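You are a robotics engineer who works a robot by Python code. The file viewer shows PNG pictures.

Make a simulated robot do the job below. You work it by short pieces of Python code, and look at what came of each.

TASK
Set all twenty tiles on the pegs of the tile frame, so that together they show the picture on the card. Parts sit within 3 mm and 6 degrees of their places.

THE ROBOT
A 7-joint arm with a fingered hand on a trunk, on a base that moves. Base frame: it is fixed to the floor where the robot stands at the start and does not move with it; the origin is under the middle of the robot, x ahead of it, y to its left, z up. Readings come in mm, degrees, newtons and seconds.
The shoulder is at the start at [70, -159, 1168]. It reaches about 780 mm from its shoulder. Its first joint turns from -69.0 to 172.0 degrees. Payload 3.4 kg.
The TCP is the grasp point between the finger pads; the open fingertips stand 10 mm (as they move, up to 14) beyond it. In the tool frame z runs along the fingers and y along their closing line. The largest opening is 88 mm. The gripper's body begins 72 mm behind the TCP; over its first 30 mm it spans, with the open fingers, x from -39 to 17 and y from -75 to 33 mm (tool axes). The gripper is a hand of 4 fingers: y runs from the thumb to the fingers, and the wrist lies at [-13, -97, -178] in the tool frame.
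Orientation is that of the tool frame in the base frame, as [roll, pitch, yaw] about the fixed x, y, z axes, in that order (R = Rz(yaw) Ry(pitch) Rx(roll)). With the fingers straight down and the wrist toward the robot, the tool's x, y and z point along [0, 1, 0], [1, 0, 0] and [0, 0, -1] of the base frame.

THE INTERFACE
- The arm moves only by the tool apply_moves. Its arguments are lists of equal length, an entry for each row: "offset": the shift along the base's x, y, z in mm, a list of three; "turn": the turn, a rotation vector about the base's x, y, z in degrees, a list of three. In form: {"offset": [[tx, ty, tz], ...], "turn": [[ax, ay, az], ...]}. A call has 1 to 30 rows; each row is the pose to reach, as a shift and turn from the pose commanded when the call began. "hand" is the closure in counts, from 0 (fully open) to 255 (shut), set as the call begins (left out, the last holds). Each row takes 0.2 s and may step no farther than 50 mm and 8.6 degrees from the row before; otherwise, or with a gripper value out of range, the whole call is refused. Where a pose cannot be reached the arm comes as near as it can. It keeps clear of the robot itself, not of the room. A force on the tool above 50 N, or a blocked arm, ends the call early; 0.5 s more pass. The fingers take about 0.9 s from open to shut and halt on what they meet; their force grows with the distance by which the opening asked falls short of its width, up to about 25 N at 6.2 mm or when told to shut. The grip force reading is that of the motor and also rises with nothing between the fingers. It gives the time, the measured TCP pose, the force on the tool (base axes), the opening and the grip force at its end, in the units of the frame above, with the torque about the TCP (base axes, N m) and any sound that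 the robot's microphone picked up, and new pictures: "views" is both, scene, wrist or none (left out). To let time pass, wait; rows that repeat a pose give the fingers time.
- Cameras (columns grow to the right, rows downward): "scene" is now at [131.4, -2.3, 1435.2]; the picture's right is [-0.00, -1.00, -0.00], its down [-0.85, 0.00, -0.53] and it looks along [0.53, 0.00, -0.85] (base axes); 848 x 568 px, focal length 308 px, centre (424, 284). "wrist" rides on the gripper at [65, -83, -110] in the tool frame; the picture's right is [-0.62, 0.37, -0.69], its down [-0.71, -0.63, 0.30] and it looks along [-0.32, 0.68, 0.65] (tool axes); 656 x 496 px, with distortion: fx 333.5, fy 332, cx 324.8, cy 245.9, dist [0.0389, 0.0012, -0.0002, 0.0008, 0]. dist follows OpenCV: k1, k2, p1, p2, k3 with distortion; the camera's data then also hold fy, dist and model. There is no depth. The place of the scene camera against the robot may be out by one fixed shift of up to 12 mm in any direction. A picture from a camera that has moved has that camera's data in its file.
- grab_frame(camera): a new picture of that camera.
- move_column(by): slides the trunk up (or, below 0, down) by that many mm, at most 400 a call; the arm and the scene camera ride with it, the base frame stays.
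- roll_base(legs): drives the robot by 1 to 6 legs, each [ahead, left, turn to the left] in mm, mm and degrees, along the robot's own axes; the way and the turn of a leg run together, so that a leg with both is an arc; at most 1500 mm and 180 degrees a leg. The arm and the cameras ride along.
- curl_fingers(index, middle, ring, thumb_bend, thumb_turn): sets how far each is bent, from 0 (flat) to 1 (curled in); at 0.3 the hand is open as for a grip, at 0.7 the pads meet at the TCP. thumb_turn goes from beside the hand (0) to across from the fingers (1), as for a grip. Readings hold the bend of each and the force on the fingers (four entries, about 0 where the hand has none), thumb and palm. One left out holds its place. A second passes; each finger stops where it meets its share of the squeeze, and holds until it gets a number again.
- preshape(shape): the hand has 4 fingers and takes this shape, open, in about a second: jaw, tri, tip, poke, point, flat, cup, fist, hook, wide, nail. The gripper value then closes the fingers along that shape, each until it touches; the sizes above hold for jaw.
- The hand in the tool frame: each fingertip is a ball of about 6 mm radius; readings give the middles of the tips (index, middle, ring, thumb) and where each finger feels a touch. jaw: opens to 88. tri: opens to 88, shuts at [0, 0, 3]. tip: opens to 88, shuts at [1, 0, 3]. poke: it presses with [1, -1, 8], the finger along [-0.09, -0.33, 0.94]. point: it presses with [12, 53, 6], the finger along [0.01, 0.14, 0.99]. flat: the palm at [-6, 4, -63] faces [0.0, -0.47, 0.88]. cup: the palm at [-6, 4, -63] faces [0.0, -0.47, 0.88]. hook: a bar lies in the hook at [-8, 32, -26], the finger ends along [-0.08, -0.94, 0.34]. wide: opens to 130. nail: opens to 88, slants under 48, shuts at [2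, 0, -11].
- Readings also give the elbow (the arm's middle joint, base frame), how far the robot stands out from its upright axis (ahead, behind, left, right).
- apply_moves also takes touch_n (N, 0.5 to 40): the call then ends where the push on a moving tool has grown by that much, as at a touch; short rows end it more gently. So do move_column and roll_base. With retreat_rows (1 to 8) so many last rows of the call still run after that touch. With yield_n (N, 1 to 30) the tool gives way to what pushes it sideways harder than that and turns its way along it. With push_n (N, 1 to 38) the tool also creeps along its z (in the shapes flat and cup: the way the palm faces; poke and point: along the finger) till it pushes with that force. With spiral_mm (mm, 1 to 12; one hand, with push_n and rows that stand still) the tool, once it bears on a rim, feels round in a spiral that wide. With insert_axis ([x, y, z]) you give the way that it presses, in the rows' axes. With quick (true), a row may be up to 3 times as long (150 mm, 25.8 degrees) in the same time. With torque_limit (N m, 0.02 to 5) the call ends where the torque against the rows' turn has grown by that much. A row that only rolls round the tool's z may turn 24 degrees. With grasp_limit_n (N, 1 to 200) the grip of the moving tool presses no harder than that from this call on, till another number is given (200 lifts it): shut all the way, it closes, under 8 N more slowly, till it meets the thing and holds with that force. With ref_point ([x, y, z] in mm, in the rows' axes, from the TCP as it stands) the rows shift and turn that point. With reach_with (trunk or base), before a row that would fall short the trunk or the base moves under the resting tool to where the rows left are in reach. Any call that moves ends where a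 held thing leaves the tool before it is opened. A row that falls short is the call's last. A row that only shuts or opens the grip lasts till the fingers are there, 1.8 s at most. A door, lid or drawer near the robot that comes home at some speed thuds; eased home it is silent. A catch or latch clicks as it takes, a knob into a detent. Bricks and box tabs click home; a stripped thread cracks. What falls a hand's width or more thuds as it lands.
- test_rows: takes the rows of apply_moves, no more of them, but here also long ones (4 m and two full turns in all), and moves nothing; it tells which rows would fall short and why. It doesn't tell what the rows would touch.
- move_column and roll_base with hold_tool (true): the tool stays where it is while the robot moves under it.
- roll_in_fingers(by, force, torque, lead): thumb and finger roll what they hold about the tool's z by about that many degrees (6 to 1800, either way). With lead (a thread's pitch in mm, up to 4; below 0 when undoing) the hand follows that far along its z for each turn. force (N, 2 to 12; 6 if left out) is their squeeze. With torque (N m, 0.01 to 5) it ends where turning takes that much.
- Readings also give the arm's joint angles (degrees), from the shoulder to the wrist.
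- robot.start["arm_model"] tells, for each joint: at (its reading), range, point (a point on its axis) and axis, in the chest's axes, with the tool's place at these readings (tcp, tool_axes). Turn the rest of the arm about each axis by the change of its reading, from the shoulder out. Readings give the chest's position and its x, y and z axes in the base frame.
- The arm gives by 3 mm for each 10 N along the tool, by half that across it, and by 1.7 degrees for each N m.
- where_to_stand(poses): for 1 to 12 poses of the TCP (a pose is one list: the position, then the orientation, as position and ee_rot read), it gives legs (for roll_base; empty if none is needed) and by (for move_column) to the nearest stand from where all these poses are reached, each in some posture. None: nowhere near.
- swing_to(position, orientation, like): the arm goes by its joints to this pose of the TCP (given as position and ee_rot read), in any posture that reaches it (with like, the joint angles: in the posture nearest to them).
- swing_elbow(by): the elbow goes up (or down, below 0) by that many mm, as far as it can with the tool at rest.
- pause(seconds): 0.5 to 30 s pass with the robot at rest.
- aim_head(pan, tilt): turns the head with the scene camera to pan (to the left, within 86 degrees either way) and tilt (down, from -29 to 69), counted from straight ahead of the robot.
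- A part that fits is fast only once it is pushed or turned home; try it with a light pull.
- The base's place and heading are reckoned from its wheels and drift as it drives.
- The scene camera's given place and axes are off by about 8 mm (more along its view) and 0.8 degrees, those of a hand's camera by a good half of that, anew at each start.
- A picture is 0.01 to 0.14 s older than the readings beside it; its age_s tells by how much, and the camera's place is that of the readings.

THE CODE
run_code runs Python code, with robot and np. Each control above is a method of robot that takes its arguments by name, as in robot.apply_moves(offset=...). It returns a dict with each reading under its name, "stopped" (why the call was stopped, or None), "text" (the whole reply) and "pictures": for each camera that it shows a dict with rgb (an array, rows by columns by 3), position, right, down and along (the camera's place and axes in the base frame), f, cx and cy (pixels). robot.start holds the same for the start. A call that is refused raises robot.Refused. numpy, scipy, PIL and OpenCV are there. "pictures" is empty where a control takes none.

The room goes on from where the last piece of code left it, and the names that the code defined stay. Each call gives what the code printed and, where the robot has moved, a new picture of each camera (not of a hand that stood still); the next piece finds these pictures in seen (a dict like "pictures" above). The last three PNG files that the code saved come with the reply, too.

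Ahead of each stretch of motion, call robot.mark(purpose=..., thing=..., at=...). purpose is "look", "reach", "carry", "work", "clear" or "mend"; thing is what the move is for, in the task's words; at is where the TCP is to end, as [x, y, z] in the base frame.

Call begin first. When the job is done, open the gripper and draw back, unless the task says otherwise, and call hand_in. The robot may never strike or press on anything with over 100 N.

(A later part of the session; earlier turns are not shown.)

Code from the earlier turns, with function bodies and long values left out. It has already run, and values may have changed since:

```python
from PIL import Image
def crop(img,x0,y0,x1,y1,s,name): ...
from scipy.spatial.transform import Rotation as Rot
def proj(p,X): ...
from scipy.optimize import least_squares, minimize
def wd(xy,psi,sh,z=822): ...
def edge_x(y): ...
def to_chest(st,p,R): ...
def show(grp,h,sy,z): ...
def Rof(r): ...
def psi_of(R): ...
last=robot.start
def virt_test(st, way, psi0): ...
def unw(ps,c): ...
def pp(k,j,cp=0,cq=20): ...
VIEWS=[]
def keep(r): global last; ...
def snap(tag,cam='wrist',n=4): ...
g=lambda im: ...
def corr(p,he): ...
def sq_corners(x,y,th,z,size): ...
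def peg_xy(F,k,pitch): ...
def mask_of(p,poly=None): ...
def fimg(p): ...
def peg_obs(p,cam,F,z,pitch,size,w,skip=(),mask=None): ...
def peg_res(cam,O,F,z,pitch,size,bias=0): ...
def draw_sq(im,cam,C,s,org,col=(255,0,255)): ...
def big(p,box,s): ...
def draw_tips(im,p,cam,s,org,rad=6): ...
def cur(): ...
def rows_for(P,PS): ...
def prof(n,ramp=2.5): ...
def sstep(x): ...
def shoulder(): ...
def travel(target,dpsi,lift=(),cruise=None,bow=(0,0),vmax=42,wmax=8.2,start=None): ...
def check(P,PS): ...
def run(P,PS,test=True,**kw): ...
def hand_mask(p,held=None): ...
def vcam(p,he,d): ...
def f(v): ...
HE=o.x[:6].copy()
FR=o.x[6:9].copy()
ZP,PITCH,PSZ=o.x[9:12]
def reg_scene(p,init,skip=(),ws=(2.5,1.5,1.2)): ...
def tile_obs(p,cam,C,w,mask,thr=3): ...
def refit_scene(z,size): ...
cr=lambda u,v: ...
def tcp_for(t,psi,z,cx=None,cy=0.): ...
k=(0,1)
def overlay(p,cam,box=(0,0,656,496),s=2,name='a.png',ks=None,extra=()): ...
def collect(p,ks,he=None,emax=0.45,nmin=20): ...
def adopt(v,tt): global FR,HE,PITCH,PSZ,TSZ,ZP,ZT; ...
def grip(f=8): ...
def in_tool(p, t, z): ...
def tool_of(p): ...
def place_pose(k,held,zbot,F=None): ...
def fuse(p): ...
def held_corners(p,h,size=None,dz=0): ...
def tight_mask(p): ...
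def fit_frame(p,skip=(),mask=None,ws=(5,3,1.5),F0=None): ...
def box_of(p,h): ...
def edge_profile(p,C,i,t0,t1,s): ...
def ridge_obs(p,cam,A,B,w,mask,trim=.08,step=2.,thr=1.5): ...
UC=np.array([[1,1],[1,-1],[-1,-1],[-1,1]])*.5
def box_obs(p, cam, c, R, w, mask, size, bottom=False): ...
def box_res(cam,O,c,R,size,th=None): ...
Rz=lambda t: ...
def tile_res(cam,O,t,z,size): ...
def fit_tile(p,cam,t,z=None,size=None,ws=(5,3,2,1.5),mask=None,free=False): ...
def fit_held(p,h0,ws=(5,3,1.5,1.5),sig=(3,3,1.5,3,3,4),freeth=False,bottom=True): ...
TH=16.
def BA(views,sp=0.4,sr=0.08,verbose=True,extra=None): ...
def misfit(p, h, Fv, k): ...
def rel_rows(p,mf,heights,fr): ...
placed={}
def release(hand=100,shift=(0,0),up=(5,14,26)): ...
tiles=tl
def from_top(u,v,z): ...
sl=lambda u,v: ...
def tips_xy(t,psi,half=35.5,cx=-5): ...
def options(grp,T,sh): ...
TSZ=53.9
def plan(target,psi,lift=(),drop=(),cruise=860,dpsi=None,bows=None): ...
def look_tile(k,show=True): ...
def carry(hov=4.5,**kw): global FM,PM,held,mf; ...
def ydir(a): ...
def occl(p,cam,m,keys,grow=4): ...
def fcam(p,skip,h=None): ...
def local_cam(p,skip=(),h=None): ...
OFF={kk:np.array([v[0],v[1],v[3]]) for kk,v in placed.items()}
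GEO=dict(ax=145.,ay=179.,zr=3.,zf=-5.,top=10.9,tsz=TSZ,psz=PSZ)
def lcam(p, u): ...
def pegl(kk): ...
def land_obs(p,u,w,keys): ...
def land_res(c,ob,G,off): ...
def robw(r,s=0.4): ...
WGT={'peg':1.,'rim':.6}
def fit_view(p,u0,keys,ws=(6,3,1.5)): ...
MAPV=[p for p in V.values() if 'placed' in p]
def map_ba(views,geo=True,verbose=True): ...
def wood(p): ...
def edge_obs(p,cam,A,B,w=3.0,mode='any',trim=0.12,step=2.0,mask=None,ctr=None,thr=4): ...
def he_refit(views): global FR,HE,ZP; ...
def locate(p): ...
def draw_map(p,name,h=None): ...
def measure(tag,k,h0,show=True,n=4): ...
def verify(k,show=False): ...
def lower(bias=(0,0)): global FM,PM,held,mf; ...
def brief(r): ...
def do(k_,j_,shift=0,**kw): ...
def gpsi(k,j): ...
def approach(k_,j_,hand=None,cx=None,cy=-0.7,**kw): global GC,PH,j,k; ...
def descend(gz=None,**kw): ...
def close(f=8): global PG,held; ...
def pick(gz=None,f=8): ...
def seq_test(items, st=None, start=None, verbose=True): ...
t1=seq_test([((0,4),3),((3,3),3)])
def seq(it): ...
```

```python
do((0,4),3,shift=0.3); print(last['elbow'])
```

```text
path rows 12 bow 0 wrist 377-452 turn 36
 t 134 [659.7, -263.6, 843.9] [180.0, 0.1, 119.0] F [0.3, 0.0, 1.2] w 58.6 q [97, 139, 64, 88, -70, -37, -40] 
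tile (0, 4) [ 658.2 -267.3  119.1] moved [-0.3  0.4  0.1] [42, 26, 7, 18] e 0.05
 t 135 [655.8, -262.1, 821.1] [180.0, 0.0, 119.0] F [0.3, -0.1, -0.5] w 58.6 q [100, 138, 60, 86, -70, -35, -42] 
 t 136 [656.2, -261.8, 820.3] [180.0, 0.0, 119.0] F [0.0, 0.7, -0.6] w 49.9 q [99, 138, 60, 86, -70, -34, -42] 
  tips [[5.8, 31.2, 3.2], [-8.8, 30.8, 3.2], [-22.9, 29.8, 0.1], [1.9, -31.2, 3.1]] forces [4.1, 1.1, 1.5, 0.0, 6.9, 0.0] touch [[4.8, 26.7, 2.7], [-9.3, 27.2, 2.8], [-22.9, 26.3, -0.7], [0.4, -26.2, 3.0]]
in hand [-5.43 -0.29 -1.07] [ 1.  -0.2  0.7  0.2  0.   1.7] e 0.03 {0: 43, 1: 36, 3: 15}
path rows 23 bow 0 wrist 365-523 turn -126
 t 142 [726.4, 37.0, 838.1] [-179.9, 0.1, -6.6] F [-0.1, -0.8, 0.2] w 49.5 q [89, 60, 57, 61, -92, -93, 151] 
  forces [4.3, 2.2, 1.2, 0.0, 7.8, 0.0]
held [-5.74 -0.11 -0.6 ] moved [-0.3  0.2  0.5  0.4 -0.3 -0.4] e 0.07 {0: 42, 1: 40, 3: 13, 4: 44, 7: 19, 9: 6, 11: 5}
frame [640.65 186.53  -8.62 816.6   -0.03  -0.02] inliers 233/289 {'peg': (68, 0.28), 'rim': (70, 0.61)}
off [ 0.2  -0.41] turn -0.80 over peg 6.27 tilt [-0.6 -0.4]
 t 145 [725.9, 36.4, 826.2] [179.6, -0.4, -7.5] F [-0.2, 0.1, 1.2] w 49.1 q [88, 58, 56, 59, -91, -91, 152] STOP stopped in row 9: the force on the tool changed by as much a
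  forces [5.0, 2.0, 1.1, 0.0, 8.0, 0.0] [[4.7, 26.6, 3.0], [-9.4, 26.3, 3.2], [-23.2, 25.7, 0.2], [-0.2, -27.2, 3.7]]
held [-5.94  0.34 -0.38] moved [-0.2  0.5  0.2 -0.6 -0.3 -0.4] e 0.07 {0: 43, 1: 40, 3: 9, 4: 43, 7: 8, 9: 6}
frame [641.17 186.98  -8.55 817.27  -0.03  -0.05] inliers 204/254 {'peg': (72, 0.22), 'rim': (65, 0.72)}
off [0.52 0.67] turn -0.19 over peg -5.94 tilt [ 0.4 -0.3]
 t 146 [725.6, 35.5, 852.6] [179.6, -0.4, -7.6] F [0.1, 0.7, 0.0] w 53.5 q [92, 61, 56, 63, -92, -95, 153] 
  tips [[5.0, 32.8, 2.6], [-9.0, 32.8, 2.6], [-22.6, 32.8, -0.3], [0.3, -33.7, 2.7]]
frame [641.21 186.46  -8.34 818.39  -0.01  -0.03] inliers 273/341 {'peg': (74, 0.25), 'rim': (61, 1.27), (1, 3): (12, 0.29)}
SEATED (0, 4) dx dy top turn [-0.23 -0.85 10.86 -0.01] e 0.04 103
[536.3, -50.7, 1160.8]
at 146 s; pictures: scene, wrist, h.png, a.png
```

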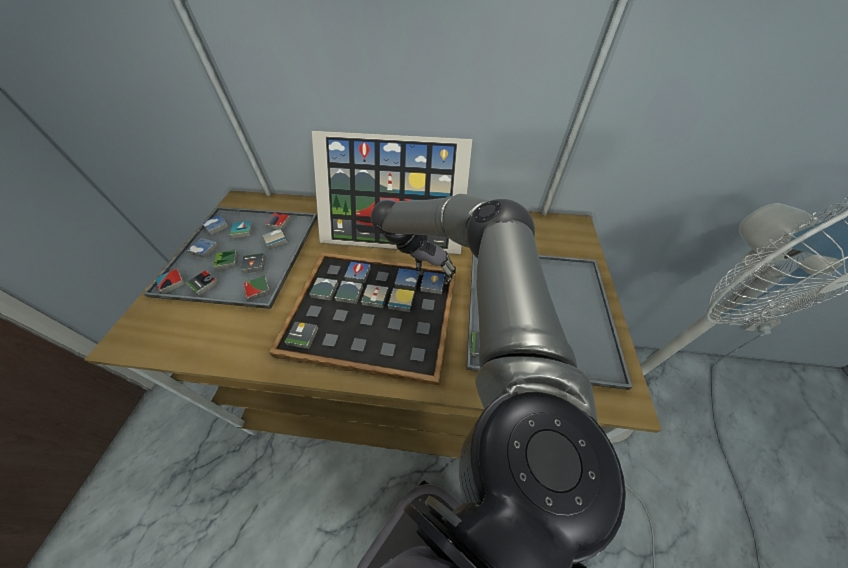

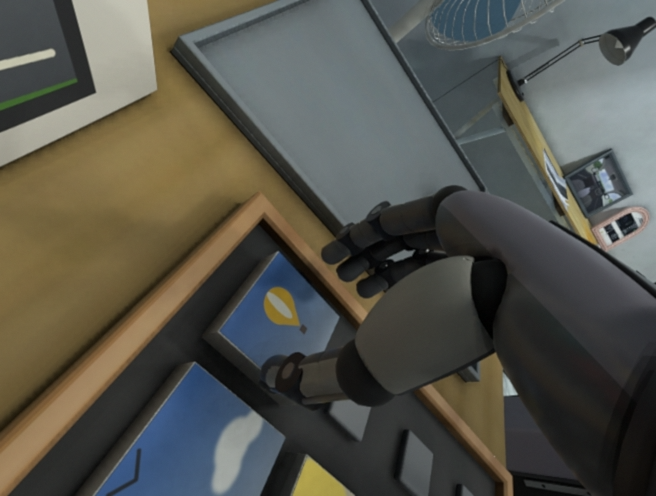

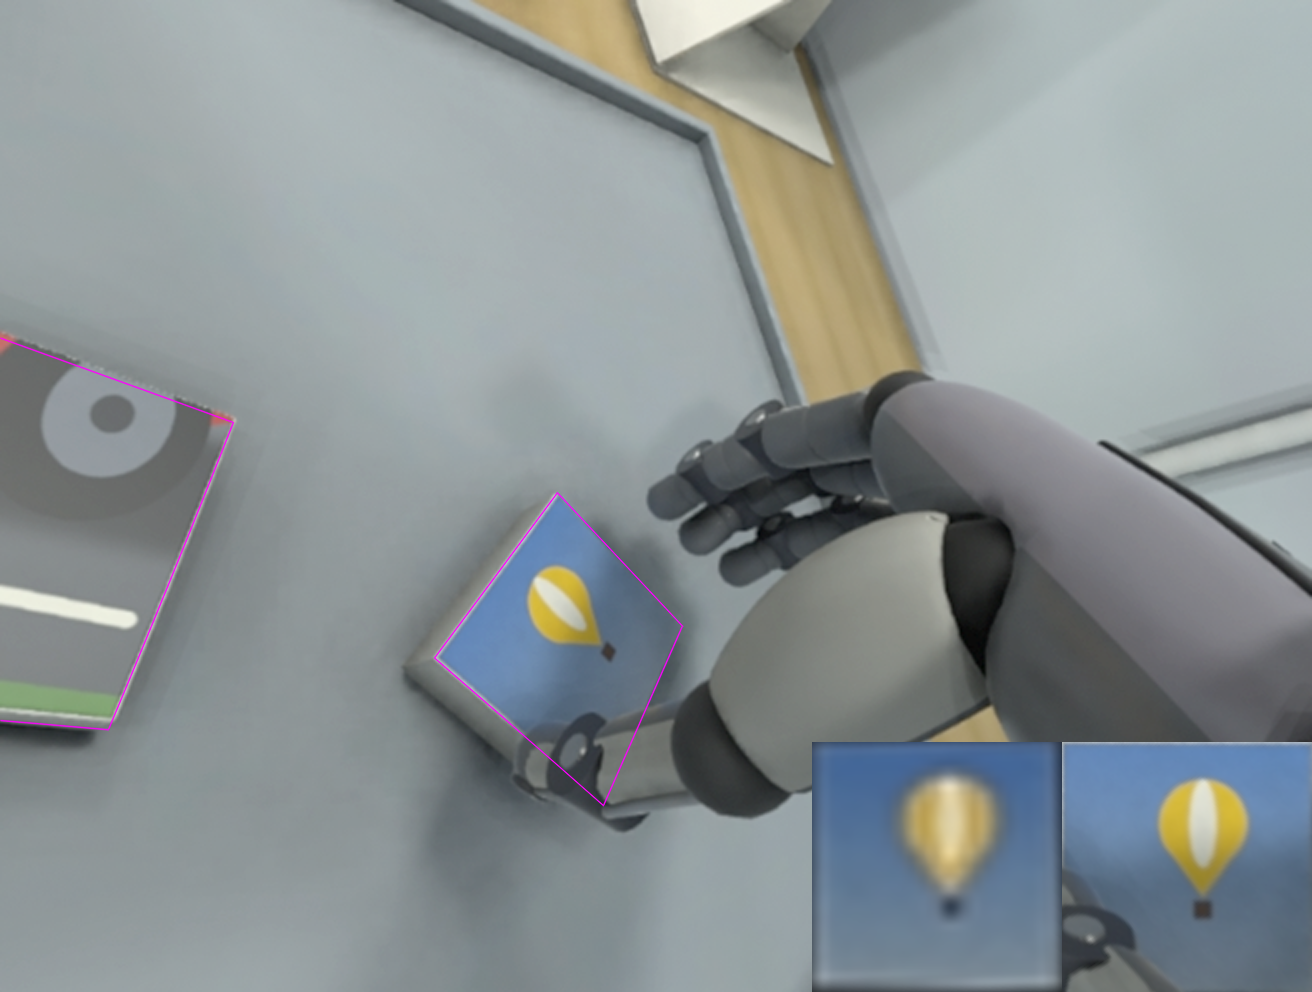

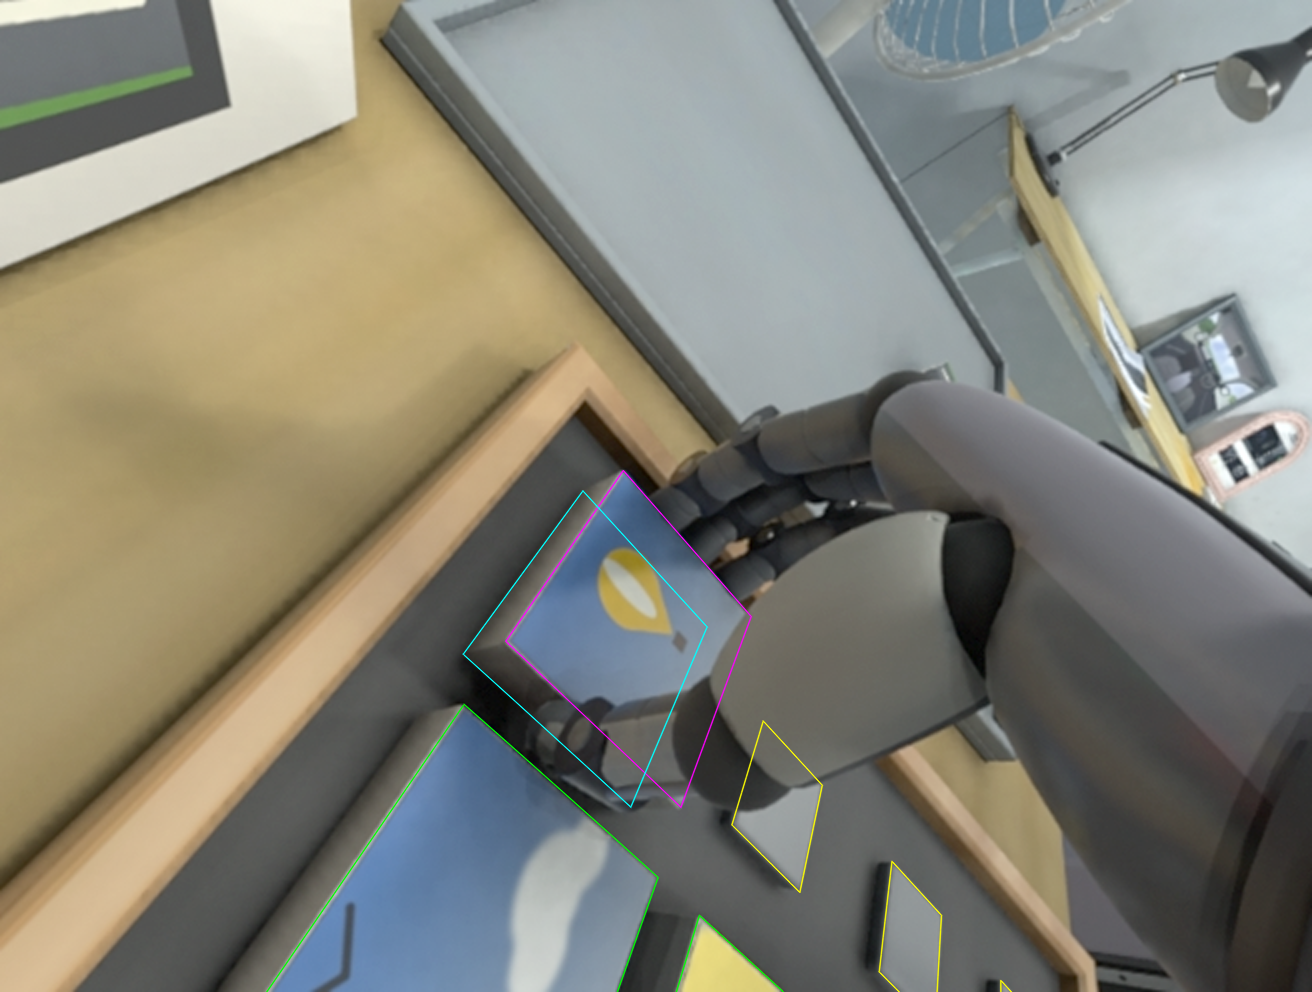

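```python
SUB=[p for p in MAPV if p['tag'][0] in 'Avs']
GEO['zr']=2.5
for ws in((3,),(1.5,)):
    for p in SUB: fit_view(p,p['u'],p['placed'],ws=ws)
    map_ba(SUB,verbose=ws[0]<2)
for p in SUB[-8:]: print(p['tag'],fit_view(p,p['u'],p['placed'],ws=(1.5,))[1].get('rim'),end=' ')
print(); print(seq([((3,1),1),((3,3),1)]))
approach((3,1),1); pick(); carry(); lower()
crop(g(PM['rgb']),270,190,450,330,7,'b.png')
```

```text
{'ax': 145.41, 'ay': 179.51, 'zr': 2.55, 'zf': -5.59, 'top': 10.7, 'tsz': 54.0, 'psz': 29.64}
{(0, 1): [0.56, -0.29, -0.02], (1, 2): [0.15, -0.28, 0.11], (1, 1): [0.57, 0.59, 0.02], (1, 0): [-0.16, -0.1, -0.01], (1, 3): [0.4, -0.45, -0.02], (3, 0): [-0.38, 0.04, 0.11], (0, 3): [-0.23, -0.43, 0.09], (0, 4): [-0.22, -1.01, -0.05]}
s13 (48, 0.1) v13 (46, 0.12) s30 (111, 0.12) v30 (115, 0.18) s03 (51, 0.11) v03 (51, 0.14) s04 (92, 0.16) v04 (89, 0.09) 
ok
path rows 14 bow 0 wrist 250-513 turn 94
 t 150 [551.8, -76.4, 846.7] [179.8, -0.2, 86.2] F [-0.1, 0.2, -0.2] w 58.7 q [86, 132, 54, 140, -163, -58, 93] 
tile (3, 1) [549.1 -80.8 -94.8] moved [-0.8  1.2 -1. ] [8, 18, 42, 36] e 0.05
 t 152 [553.4, -76.7, 821.7] [-179.7, 0.2, 85.5] F [0.2, 1.3, 0.0] w 59.1 q [112, 146, 41, 136, -165, -64, 71] 
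 t 153 [553.5, -76.9, 821.9] [-179.8, 0.2, 85.3] F [-0.5, -0.6, -0.5] w 49.4 q [112, 146, 41, 136, -165, -64, 71] 
  tips [[4.4, 30.1, 4.4], [-9.8, 31.4, 2.6], [-22.5, 30.4, 1.4], [0.8, -32.1, 3.0]] forces [4.3, 1.8, 1.3, 0.1, 7.5, 0.1] touch [[4.7, 27.2, 3.4], [-9.4, 26.5, 3.3], [-22.9, 26.4, 0.9], [0.0, -28.3, 2.5]]
in hand [-3.88 -0.27 -0.15] [-0.1  3.4  0.1  0.2  0.6  1.5] e 0.02 {1: 16, 2: 43, 3: 22}
Traceback (most recent call last):
  File "code51", line 9, in <module>
    approach((3,1),1); pick(); carry(); lower()
                               ~~~~~^^
  File "code35", line 48, in carry
    T,psi=place_pose(k,held,ZP+hov); P,PS=plan(T,psi,**{'lift':(5,14,26),'drop':(13,4),'cruise':862,**kw})
                                          ~~~~^^^^^^^^^^^^^^^^^^^^^^^^^^^^^^^^^^^^^^^^^^^^^^^^^^^^^^^^^^^^
  File "code35", line 15, in plan
    raise RuntimeError(msg)
RuntimeError: b0 d 243-393; b25 d 249-393; b-25 d 231-393; b50 d 251-393; b-50 d 216-393; b80 d 252-393; b-80 d 196-393; b110 d 252-393; b140 d 252-409;
at 153 s; pictures: scene, wrist, h.png
```

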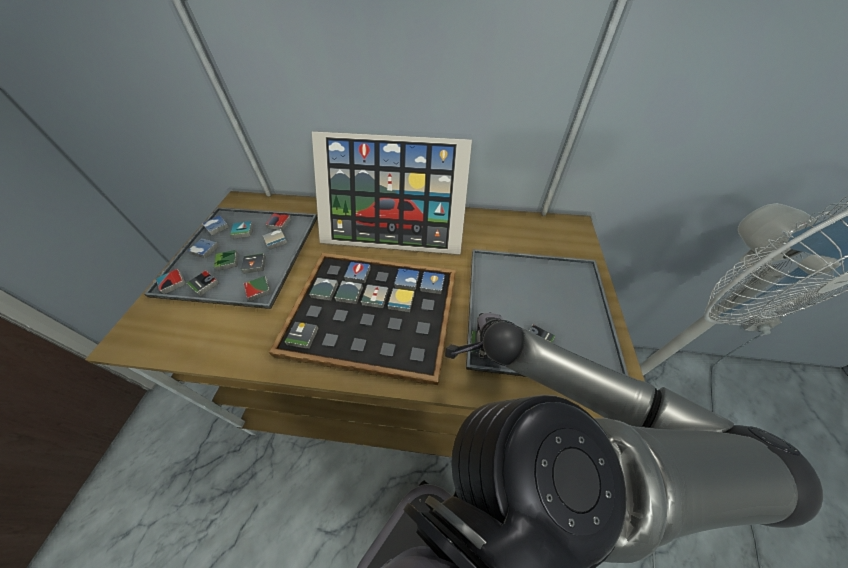

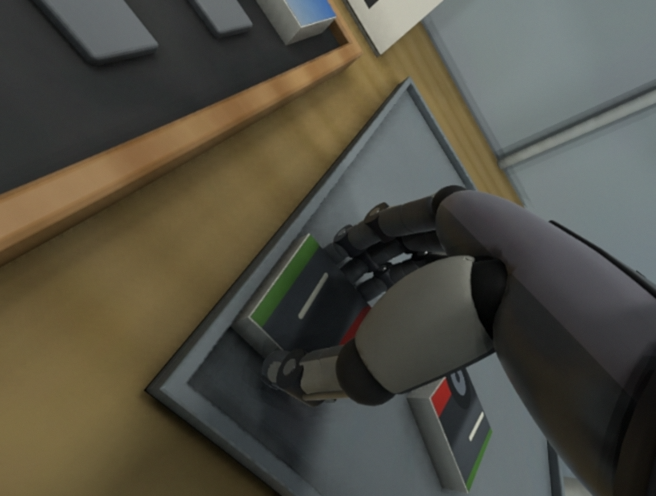

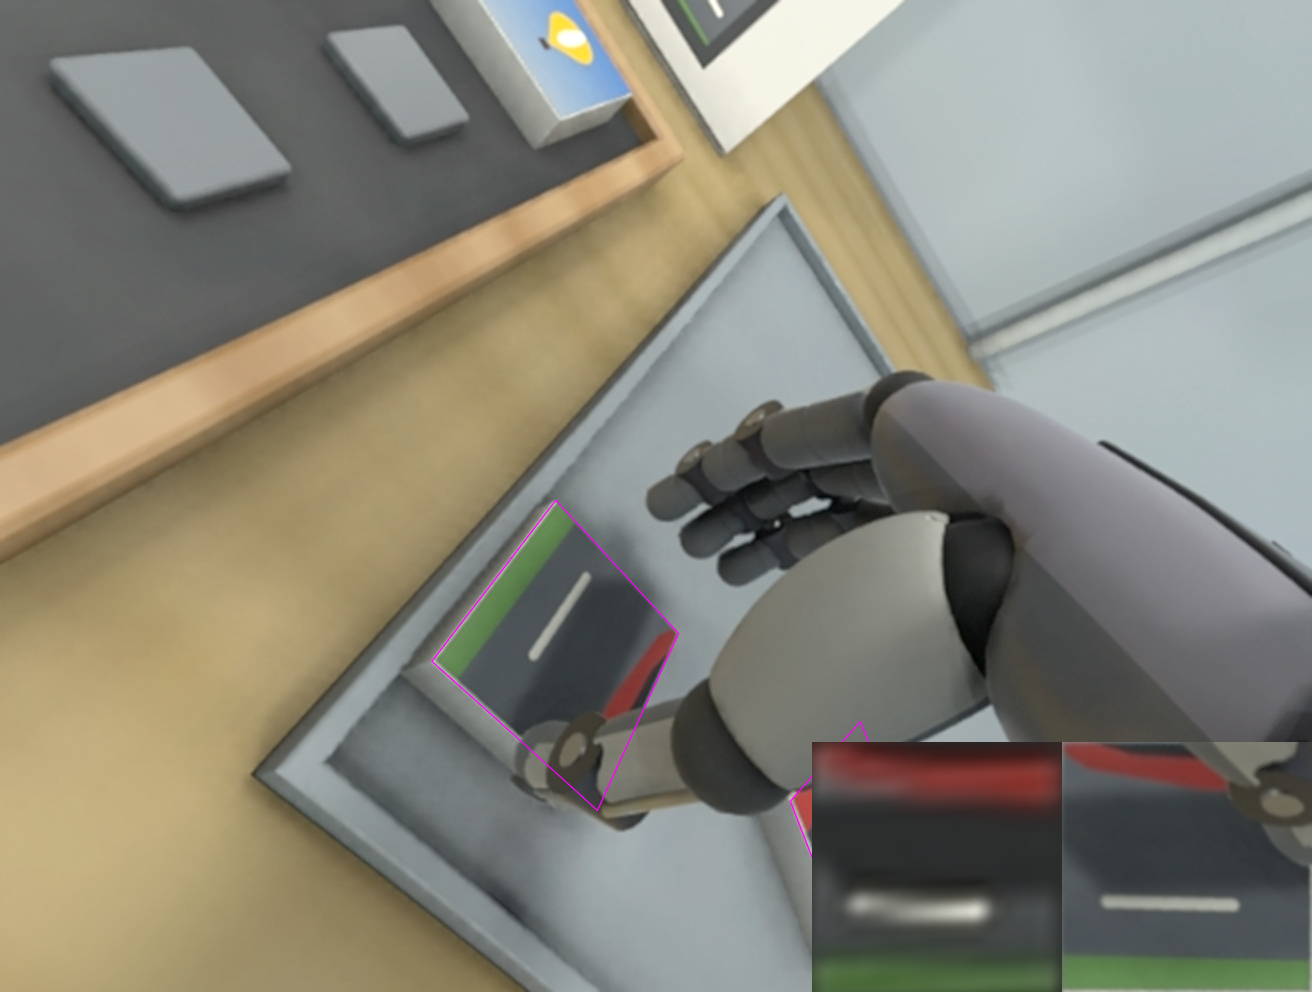

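```python
def plan(target,psi,lift=(),drop=(),cruise=860,dpsi=None,bows=None):
    p0,R0,ps0=cur(); sh=shoulder(); target=np.array(target,float); top=target+[0,0,drop[0] if drop else 0]
    dpsi=unw(psi,20)-unw(ps0,20) if dpsi is None else dpsi
    d=top[:2]-p0[:2]; n=np.array([-d[1],d[0]])/max(1,np.linalg.norm(d)); n*=np.sign(n@((top[:2]+p0[:2])/2-sh[:2])); msg=''
    lo=min(310,wd(p0[:2],ps0,sh,cruise)-3,wd(target[:2],psi,sh,cruise)-3)
    for b in (bows or (0,25,-25,50,-50,80,-80,110,140)):
        P,PS=travel(top,dpsi,lift,cruise,n*b)
        if drop: P=np.vstack([P]+[target+[0,0,z] for z in list(drop[1:])+[0]]); PS=np.r_[PS,[PS[-1]]*len(drop)]
        D=np.array([wd(p[:2],ps,sh,p[2]) for p,ps in zip(P,PS)])
        if D.min()<lo or D.max()>max(558,D[0]+2,D[-1]+2): msg+='b%d d %.0f-%.0f; '%(b,D.min(),D.max()); continue
        c=check(P,PS)
        if c=='ok': print('path rows',len(P),'bow',b,'wrist %.0f-%.0f'%(D.min(),D.max()),'turn %.0f'%dpsi); return P,PS
        msg+='b%d %s; '%(b,c[:150])
    raise RuntimeError(msg)
carry(bows=(50,80,25,0)); lower()
crop(g(PM['rgb']),270,190,450,330,7,'b.png')
```

```text
path rows 19 bow 50 wrist 251-393 turn 88
 t 158 [544.1, 270.2, 837.2] [179.6, -0.2, 173.2] F [-0.2, 0.4, -0.2] w 48.9 q [104, 63, 42, 106, -116, -19, 31] 
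  forces [4.5, 2.0, 1.4, 0.0, 7.9, 0.0]
held [-4.15 -0.76 -0.7 ] moved [-0.3 -0.5 -0.6 -0.1 -0.3 -1. ] e 0.07 {1: 15, 2: 41, 3: 29, 5: 20, 6: 45, 9: 3, 11: 6}
frame [640.63 185.99  -8.42 817.73   0.13   0.01] inliers 334/412 {'peg': (142, 0.14), 'rim': (89, 0.79)}
off [3.02 0.28] turn -0.96 over peg 4.43 tilt [-0.7 -0.7]
 t 160 [547.0, 269.6, 828.6] [-179.6, 0.9, 172.1] F [-0.4, 0.1, 0.0] w 51.1 q [101, 62, 44, 105, -120, -20, 35] STOP stopped in row 8: the force on the tool changed by as much a
  forces [4.5, 3.8, 1.2, 0.0, 7.3, 0.0] [[5.0, 26.0, 3.5], [-9.2, 29.9, 2.4], [-23.1, 25.2, 0.9], [-0.2, -28.5, 3.3]]
held [-3.99 -0.82 -0.07] moved [ 0.2 -0.1  0.6 -0.9  0.5  0.4] e 0.07 {1: 16, 2: 44, 3: 27, 5: 21, 6: 45, 9: 3, 11: 6}
frame [640.61 185.4   -8.43 817.97   0.    -0.03] inliers 320/410 {'peg': (132, 0.14), 'rim': (74, 0.68), (1, 0): (39, 0.29)}
off [-0.57  0.02] turn 0.44 over peg -4.97 tilt [-0.6  0. ]
at 160 s; pictures: scene, wrist, a.png, b.png
```

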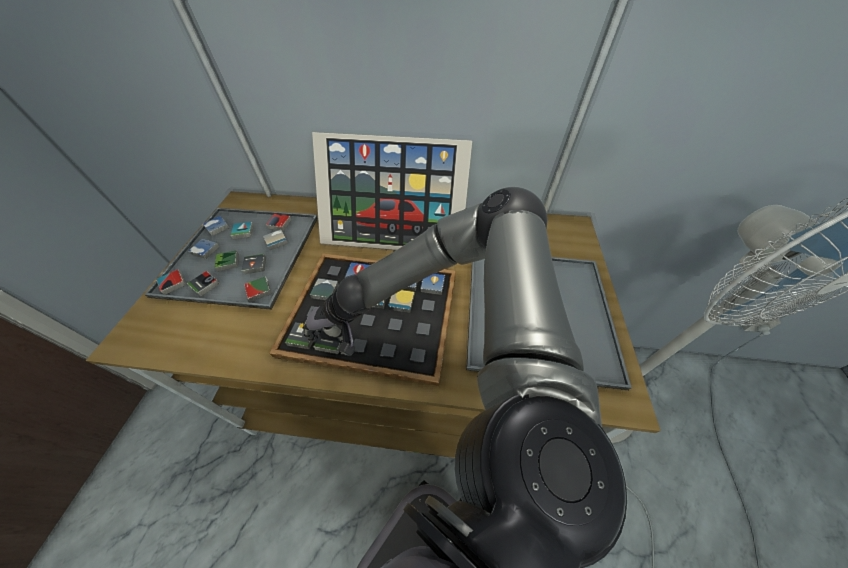

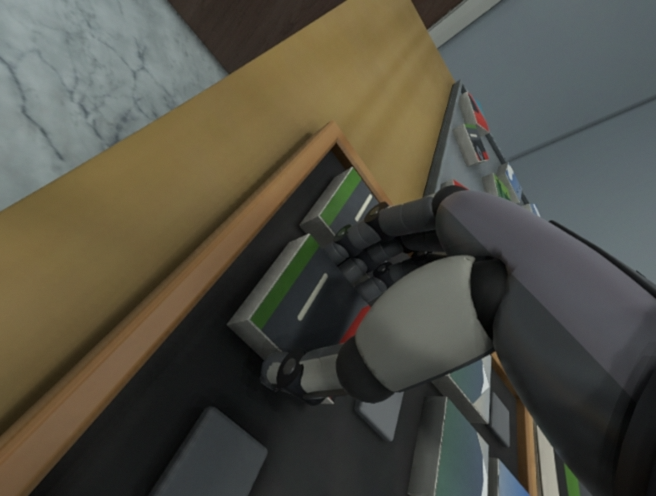

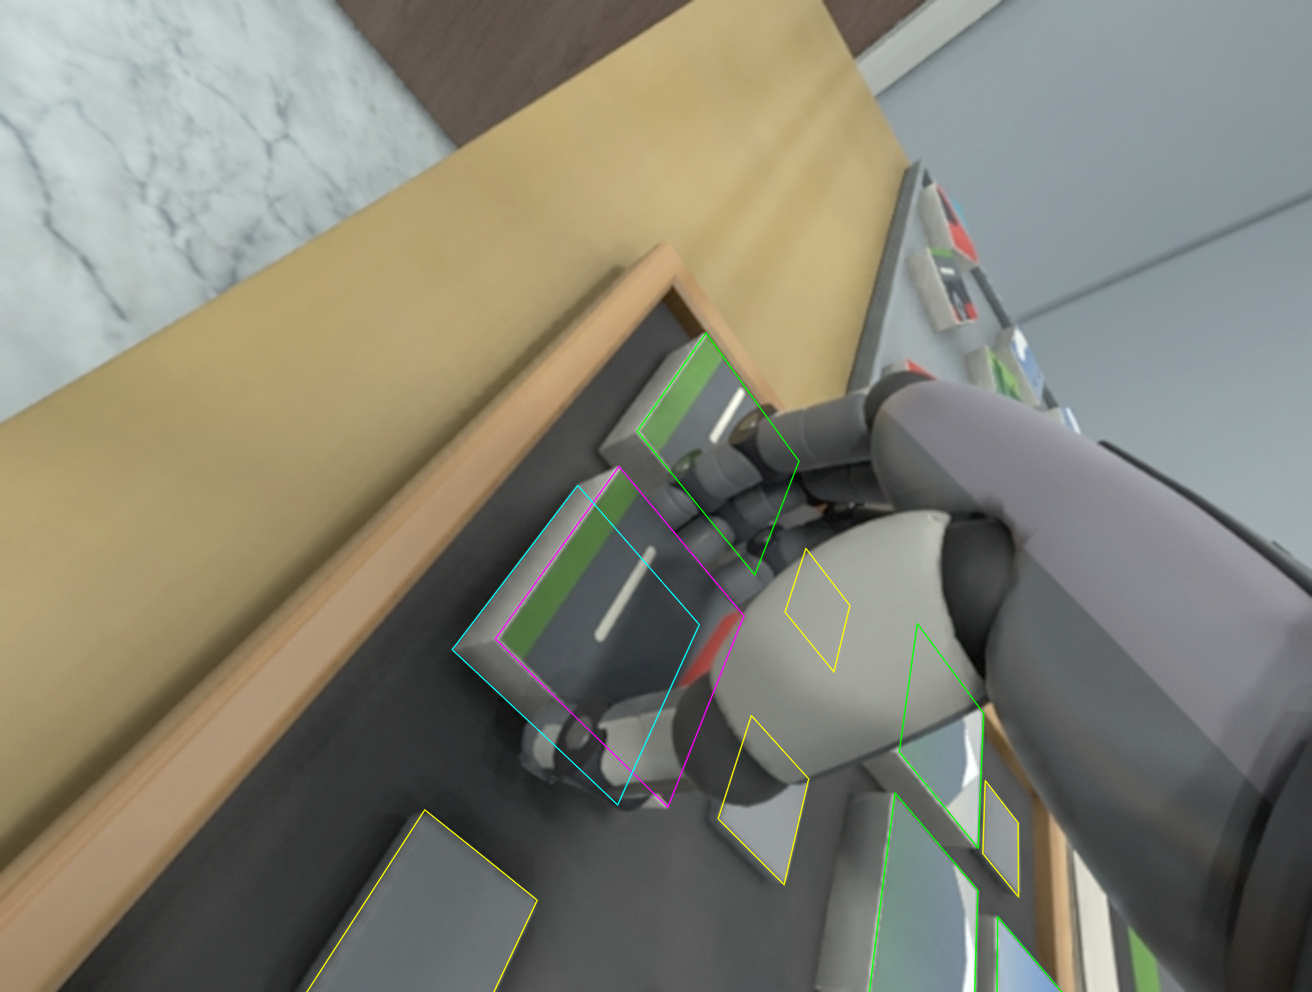

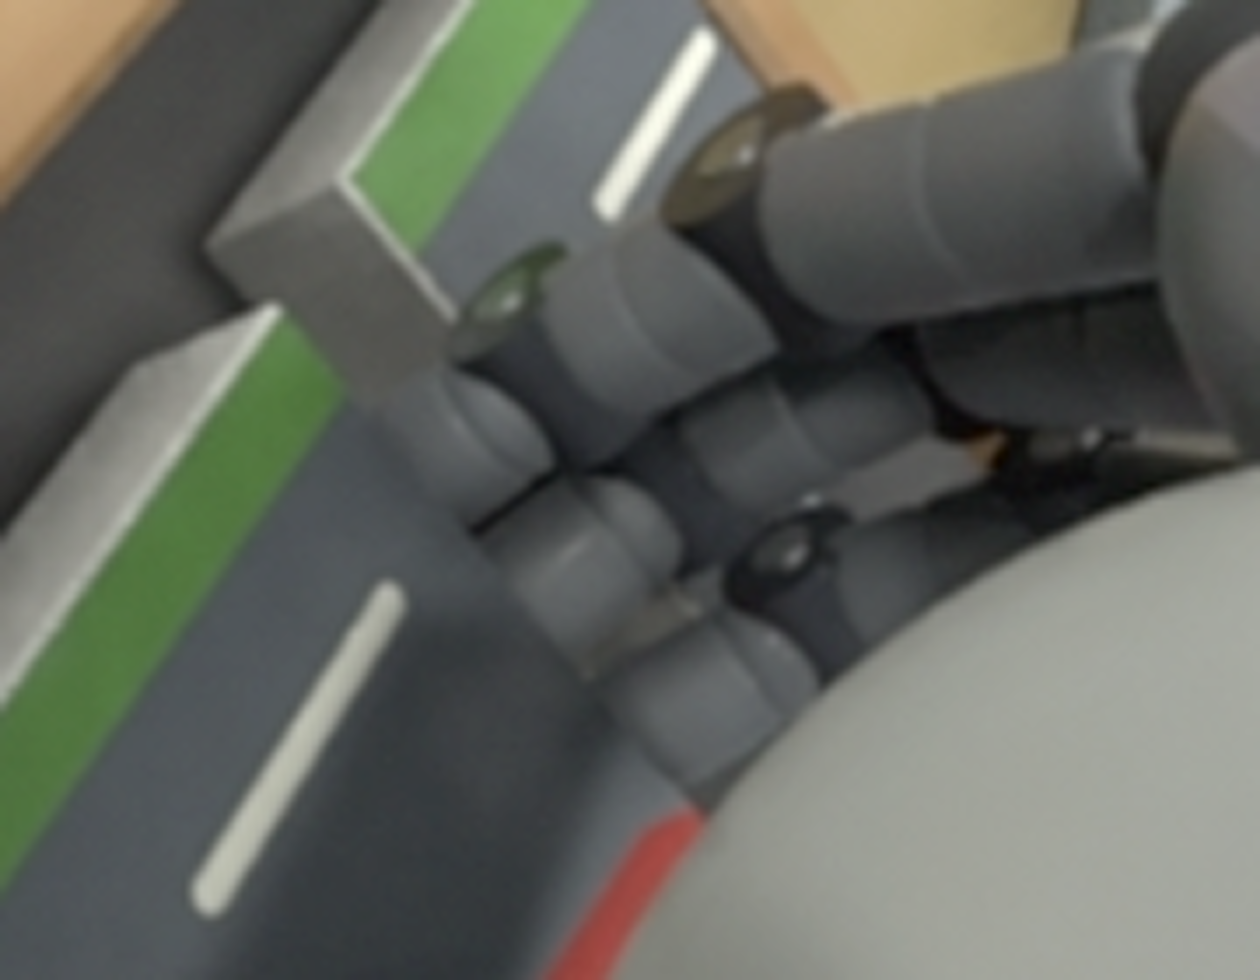

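```python
release(hand=98,shift=ydir(-2.2)); verify(k)
def recheck(p,keys):
    c=lcam(p,p['u']); m=hand_mask(p,None if p.get('held') is None else box_of(p,p['held']))
    for kk in keys:
        v=np.r_[OFF[kk][:2],GEO['top'],OFF[kk][2]]; v0=v.copy()
        for w in(5,3,1.5):
            O=box_obs(p,c,np.r_[pegl(kk),0]+v[:3],Rz(v[3]),w,m,TSZ)
            if len(O)<12: break
            o=least_squares(lambda x:np.r_[box_res(c,O,np.r_[pegl(kk),0]+x[:3],Rz(x[3]),TSZ),(x-v0)*[.1,.1,2,.1]],v,loss='cauchy',f_scale=max(.35,w/4)); v=o.x
        print('  neighbour',kk,v.round(2),'was',v0.round(2),[int((O[:,0]==i).sum()) for i in range(4)])
recheck(MAPV[-1],[(3,0)]); print(seq([((3,3),1)]),seq([((3,3),0)]))
```

```text
t 162 [546.0, 267.3, 853.4] [-179.5, 0.9, 172.1] F [-0.2, 0.4, 0.8] w 55.8 q [107, 65, 42, 108, -116, -23, 31] 
  tips [[5.0, 32.9, 3.4], [-9.1, 33.0, 2.0], [-22.4, 33.2, 1.2], [0.8, -32.3, 2.4]]
frame [639.39 185.89  -8.62 818.03   0.08   0.08] inliers 294/448 {'peg': (116, 0.24), 'rim': (31, 0.67), (3, 1): (100, 0.96)}
SEATED (3, 1) dx dy top turn [-0.45 -2.19 14.6   0.29] e 0.03 89
Traceback (most recent call last):
  File "code53", line 2, in <module>
    release(hand=98,shift=ydir(-2.2)); verify(k)
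                                       ~~~~~~^^^
  File "code43", line 51, in verify
    assert np.abs(v[:2]).max()<2 and abs(v[2]-GEO['top'])<1.5 and e<.3,'check the seat'
           ^^^^^^^^^^^^^^^^^^^^^^^^^^^^^^^^^^^^^^^^^^^^^^^^^^^^^^^^^^^
AssertionError: check the seat
at 162 s; pictures: scene, wrist
```

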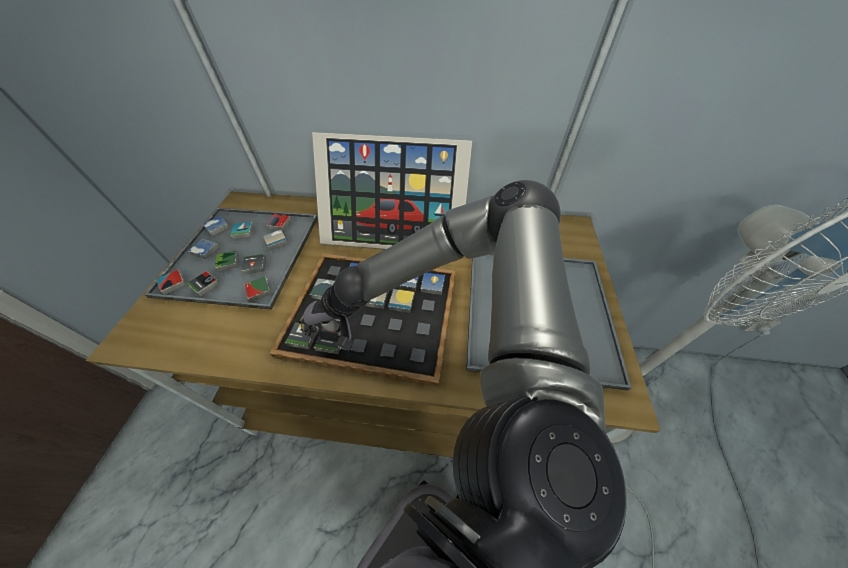

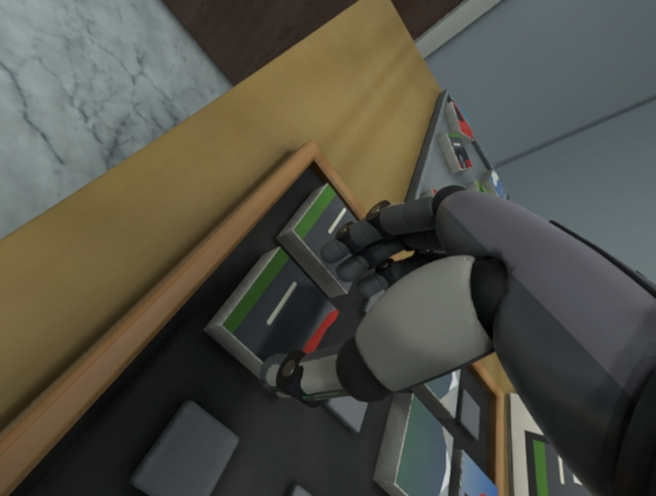

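```python
p=fuse(snap('x31',n=8)); p['held']=None; p['placed']=list(placed)
def fit6(p,c,kk,v0,m,bottom=True,ws=(5,3,1.5,1.5)):
    v=np.array(v0,float); P=lambda v:(np.r_[pegl(kk),0]+v[:3],Rot.from_rotvec(np.radians(v[3:])).as_matrix())
    for w in ws:
        O=box_obs(p,c,*P(v),w,m,TSZ,bottom)
        o=least_squares(lambda x:np.r_[box_res(c,O,*P(x),TSZ),(x-v0)*.05],v,loss='cauchy',f_scale=max(.35,w/4)); v=o.x
    print(kk,'dx dy top | rx ry rz',v.round(2),'e %.2f'%np.median(np.abs(o.fun[:-6])),{int(i):int((O[:,0]==i).sum()) for i in np.unique(O[:,0])}); return v,P(v)
u=locate(p); 
for kk in((3,1),(3,0)): p['ob']['tile'].pop(kk,None)
u=least_squares(lambda x:np.concatenate([robw(r)*WGT.get(a,1.) for a,r in land_res(lcam(p,x),p['ob'],GEO,OFF).items()]+[x[4:]/0.12*.8,(x[:4]-u[:4])*.1]),u).x; print(u.round(2)); c=lcam(p,u); m=hand_mask(p)
im=big(p,(170,160,410,420),5)
for kk,v0 in(((3,1),[0,-2,14,0,0,0]),((3,0),[0,0,10.7,0,0,0])):
    v,(cc,R)=fit6(p,c,kk,v0,m)
    for dz,col in((0,(255,0,255)),(TH,(0,255,255))): draw_sq(im,c,cc+(np.c_[UC*TSZ,np.full(4,-dz)])@R.T,5,(170,160),col)
Image.fromarray(im).save('a.png'); crop(g(p['rgb']),170,160,410,420,5,'b.png')
```

```text
frame [639.28 185.91  -8.63 818.07   0.14   0.09] inliers 346/414 {'peg': (116, 0.16), 'rim': (23, 0.43)}
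[639.07 185.87  -8.58 818.64   0.13  -0.04]
(3, 1) dx dy top | rx ry rz [ 0.3  -1.29 12.91  0.67 -0.72  0.35] e 0.08 {1: 16, 2: 42, 3: 30, 5: 26, 6: 43, 11: 5}
(3, 0) dx dy top | rx ry rz [ 0.   -1.58 12.85  2.1   0.03  0.44] e 0.09 {1: 17, 2: 25, 3: 20, 5: 36, 6: 27, 9: 5, 11: 5}
at 162 s; pictures: a.png, b.png
```

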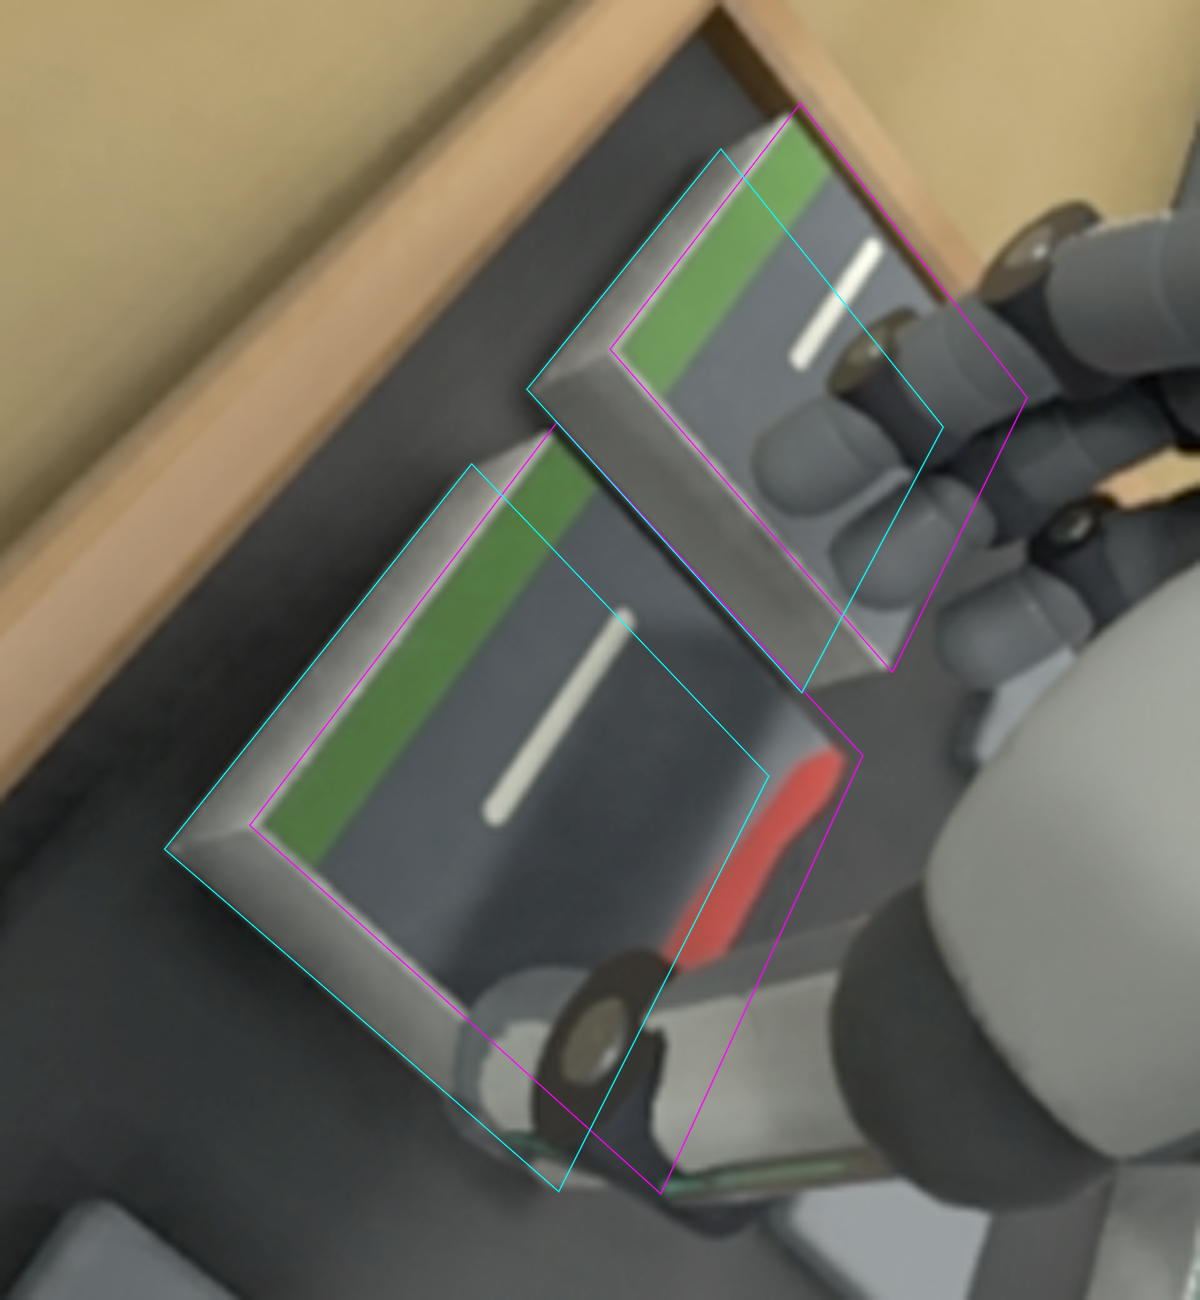

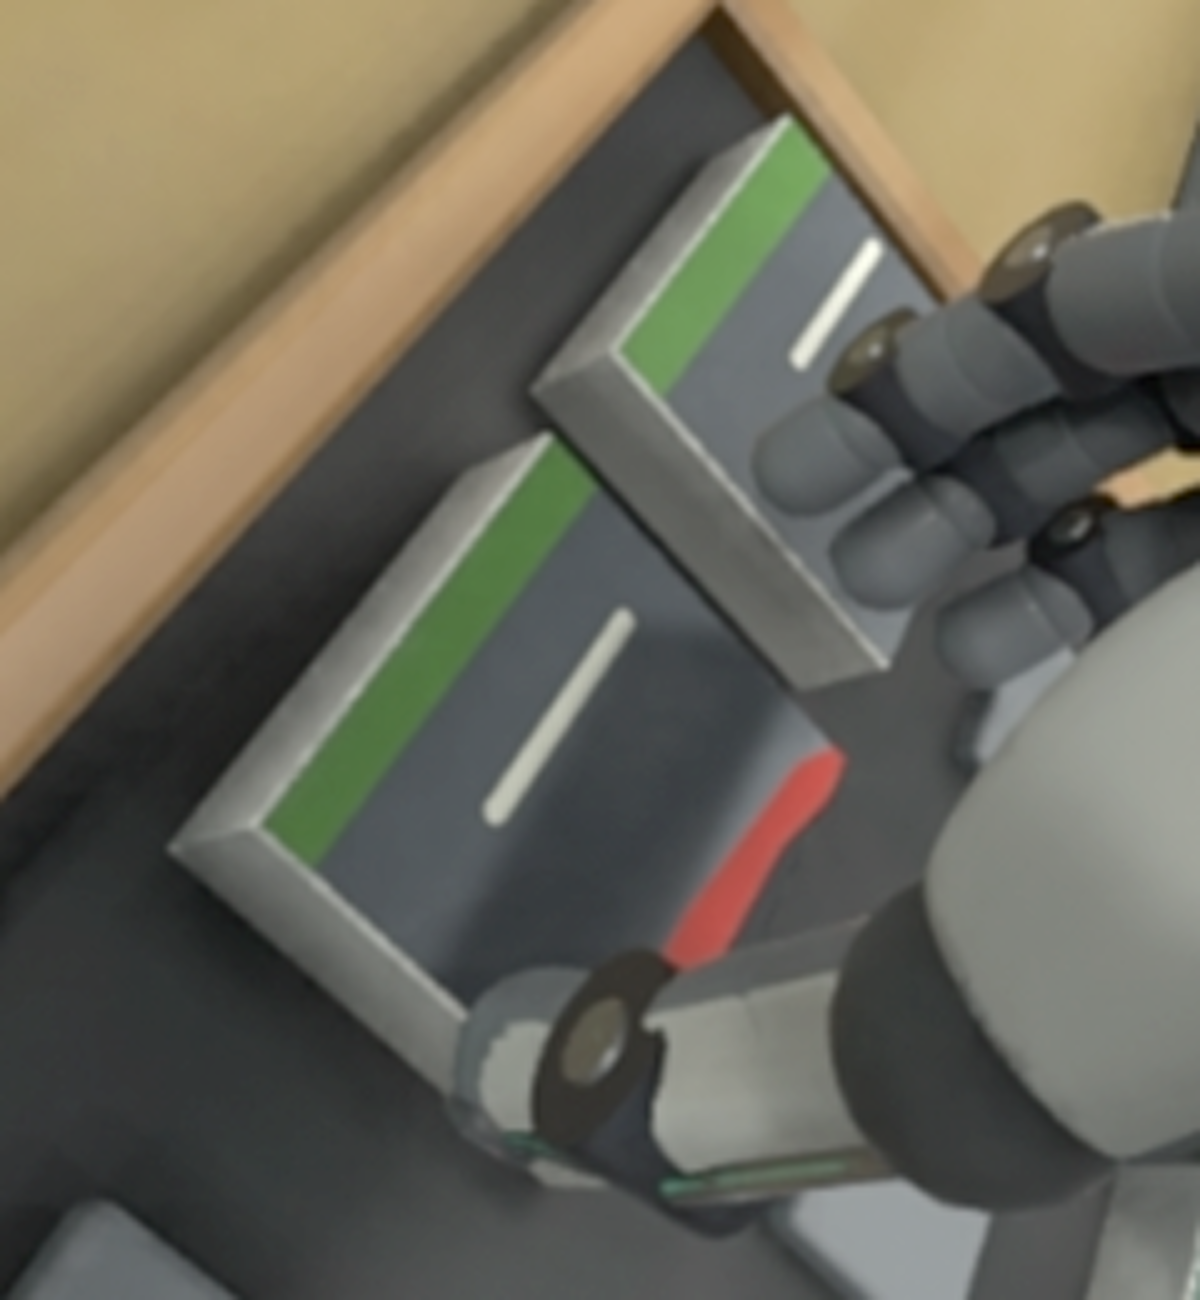

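```python
U5=lambda q:(np.array(q,float)+.5)/5-.5+[170,160]
for kk,pts in(((3,1),{(-1,-1,0):(259,826),(-1,1,0):(553,434),(1,1,0):(846,756),(-1,-1,1):(168,850)}),((3,0),{(-1,-1,0):(612,350),(-1,1,0):(789,115),(1,-1,0):(888,666),(-1,-1,1):(530,390)})):
    L=np.array([[a*26.8,b*26.8,-TH*d] for a,b,d in pts]); uv=U5(list(pts.values()))
    o=least_squares(lambda x:(proj(c,np.r_[pegl(kk),0]+x[:3]+L@Rz(x[3]).T)-uv).ravel(),[0,0,10.7,0]); print(kk,'corners',o.x.round(2),np.abs(o.fun).max().round(2))
    v,_=fit6(p,c,kk,[o.x[0],o.x[1],o.x[2],0,0,o.x[3]],m,ws=(1.5,1.2,1.2))
```

```text
(3, 1) corners [1.64 0.25 9.44 0.51] 0.51
(3, 1) dx dy top | rx ry rz [ 1.39  0.09  9.39  0.26 -0.3   0.23] e 0.06 {0: 6, 1: 16, 2: 41, 3: 31, 5: 26, 6: 42, 11: 5}
(3, 0) corners [1.07 0.91 9.38 0.26] 0.25
(3, 0) dx dy top | rx ry rz [ 1.1   1.16  9.29  0.41 -0.13  0.27] e 0.05 {1: 18, 2: 24, 3: 18, 5: 35, 6: 26, 9: 5, 11: 5}
at 162 s; pictures: none, as the robot has not moved
```

```python
OFF[(3,1)]=np.array([0.3,0,0.]); placed[(3,1)]=np.array([.3,0,10.7,0])
for ws in((7,4,2,1.5),(3,2,1.5),(2,1.5,1.5)):
    u,e=fit_view(p,np.r_[FR,ZP,0,0],p['placed'],ws=ws); r=np.concatenate(list(land_res(lcam(p,u),p['ob'],GEO,OFF).values())); print(ws,u.round(2),(np.abs(r)<.4).sum(),len(r),e)
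draw_map(p,'a.png'); O=p['ob']['rim']; r=land_res(lcam(p,u),p['ob'],GEO,OFF)['rim']
print({(int(a),int(b),int(c_)):(int(mm.sum()),round(float(np.median(r[mm])),2)) for a,b,c_ in np.unique(O[:,:3],axis=0) for mm in [(O[:,:3]==[a,b,c_]).all(1)]})
```

```text
(7, 4, 2, 1.5) [640.06 185.96  -8.54 817.82   0.01   0.05] 301 444 {'peg': (105, 0.18), 'rim': (44, 0.5), (0, 1): (22, 0.16), (1, 1): (92, 0.11), (1, 0): (27, 0.2), (3, 0): (62, 0.11), (3, 1): (92, 0.66)}
(3, 2, 1.5) [640.15 185.99  -8.5  817.85   0.03   0.03] 300 421 {'peg': (87, 0.11), 'rim': (41, 0.63), (0, 1): (22, 0.11), (1, 1): (92, 0.09), (1, 0): (27, 0.16), (3, 0): (62, 0.12), (3, 1): (90, 0.52)}
(2, 1.5, 1.5) [640.99 186.11  -8.36 817.66   0.01  -0.04] 349 502 {'peg': (132, 0.15), 'rim': (93, 0.72), (0, 1): (25, 0.05), (1, 1): (93, 0.2), (1, 0): (26, 0.15), (3, 0): (62, 0.2), (3, 1): (71, 1.21)}
{(0, -1, 0): (76, -0.99), (0, 1, 1): (11, 0.29), (1, 1, 1): (6, -0.24)}
at 162 s; pictures: a.png
```

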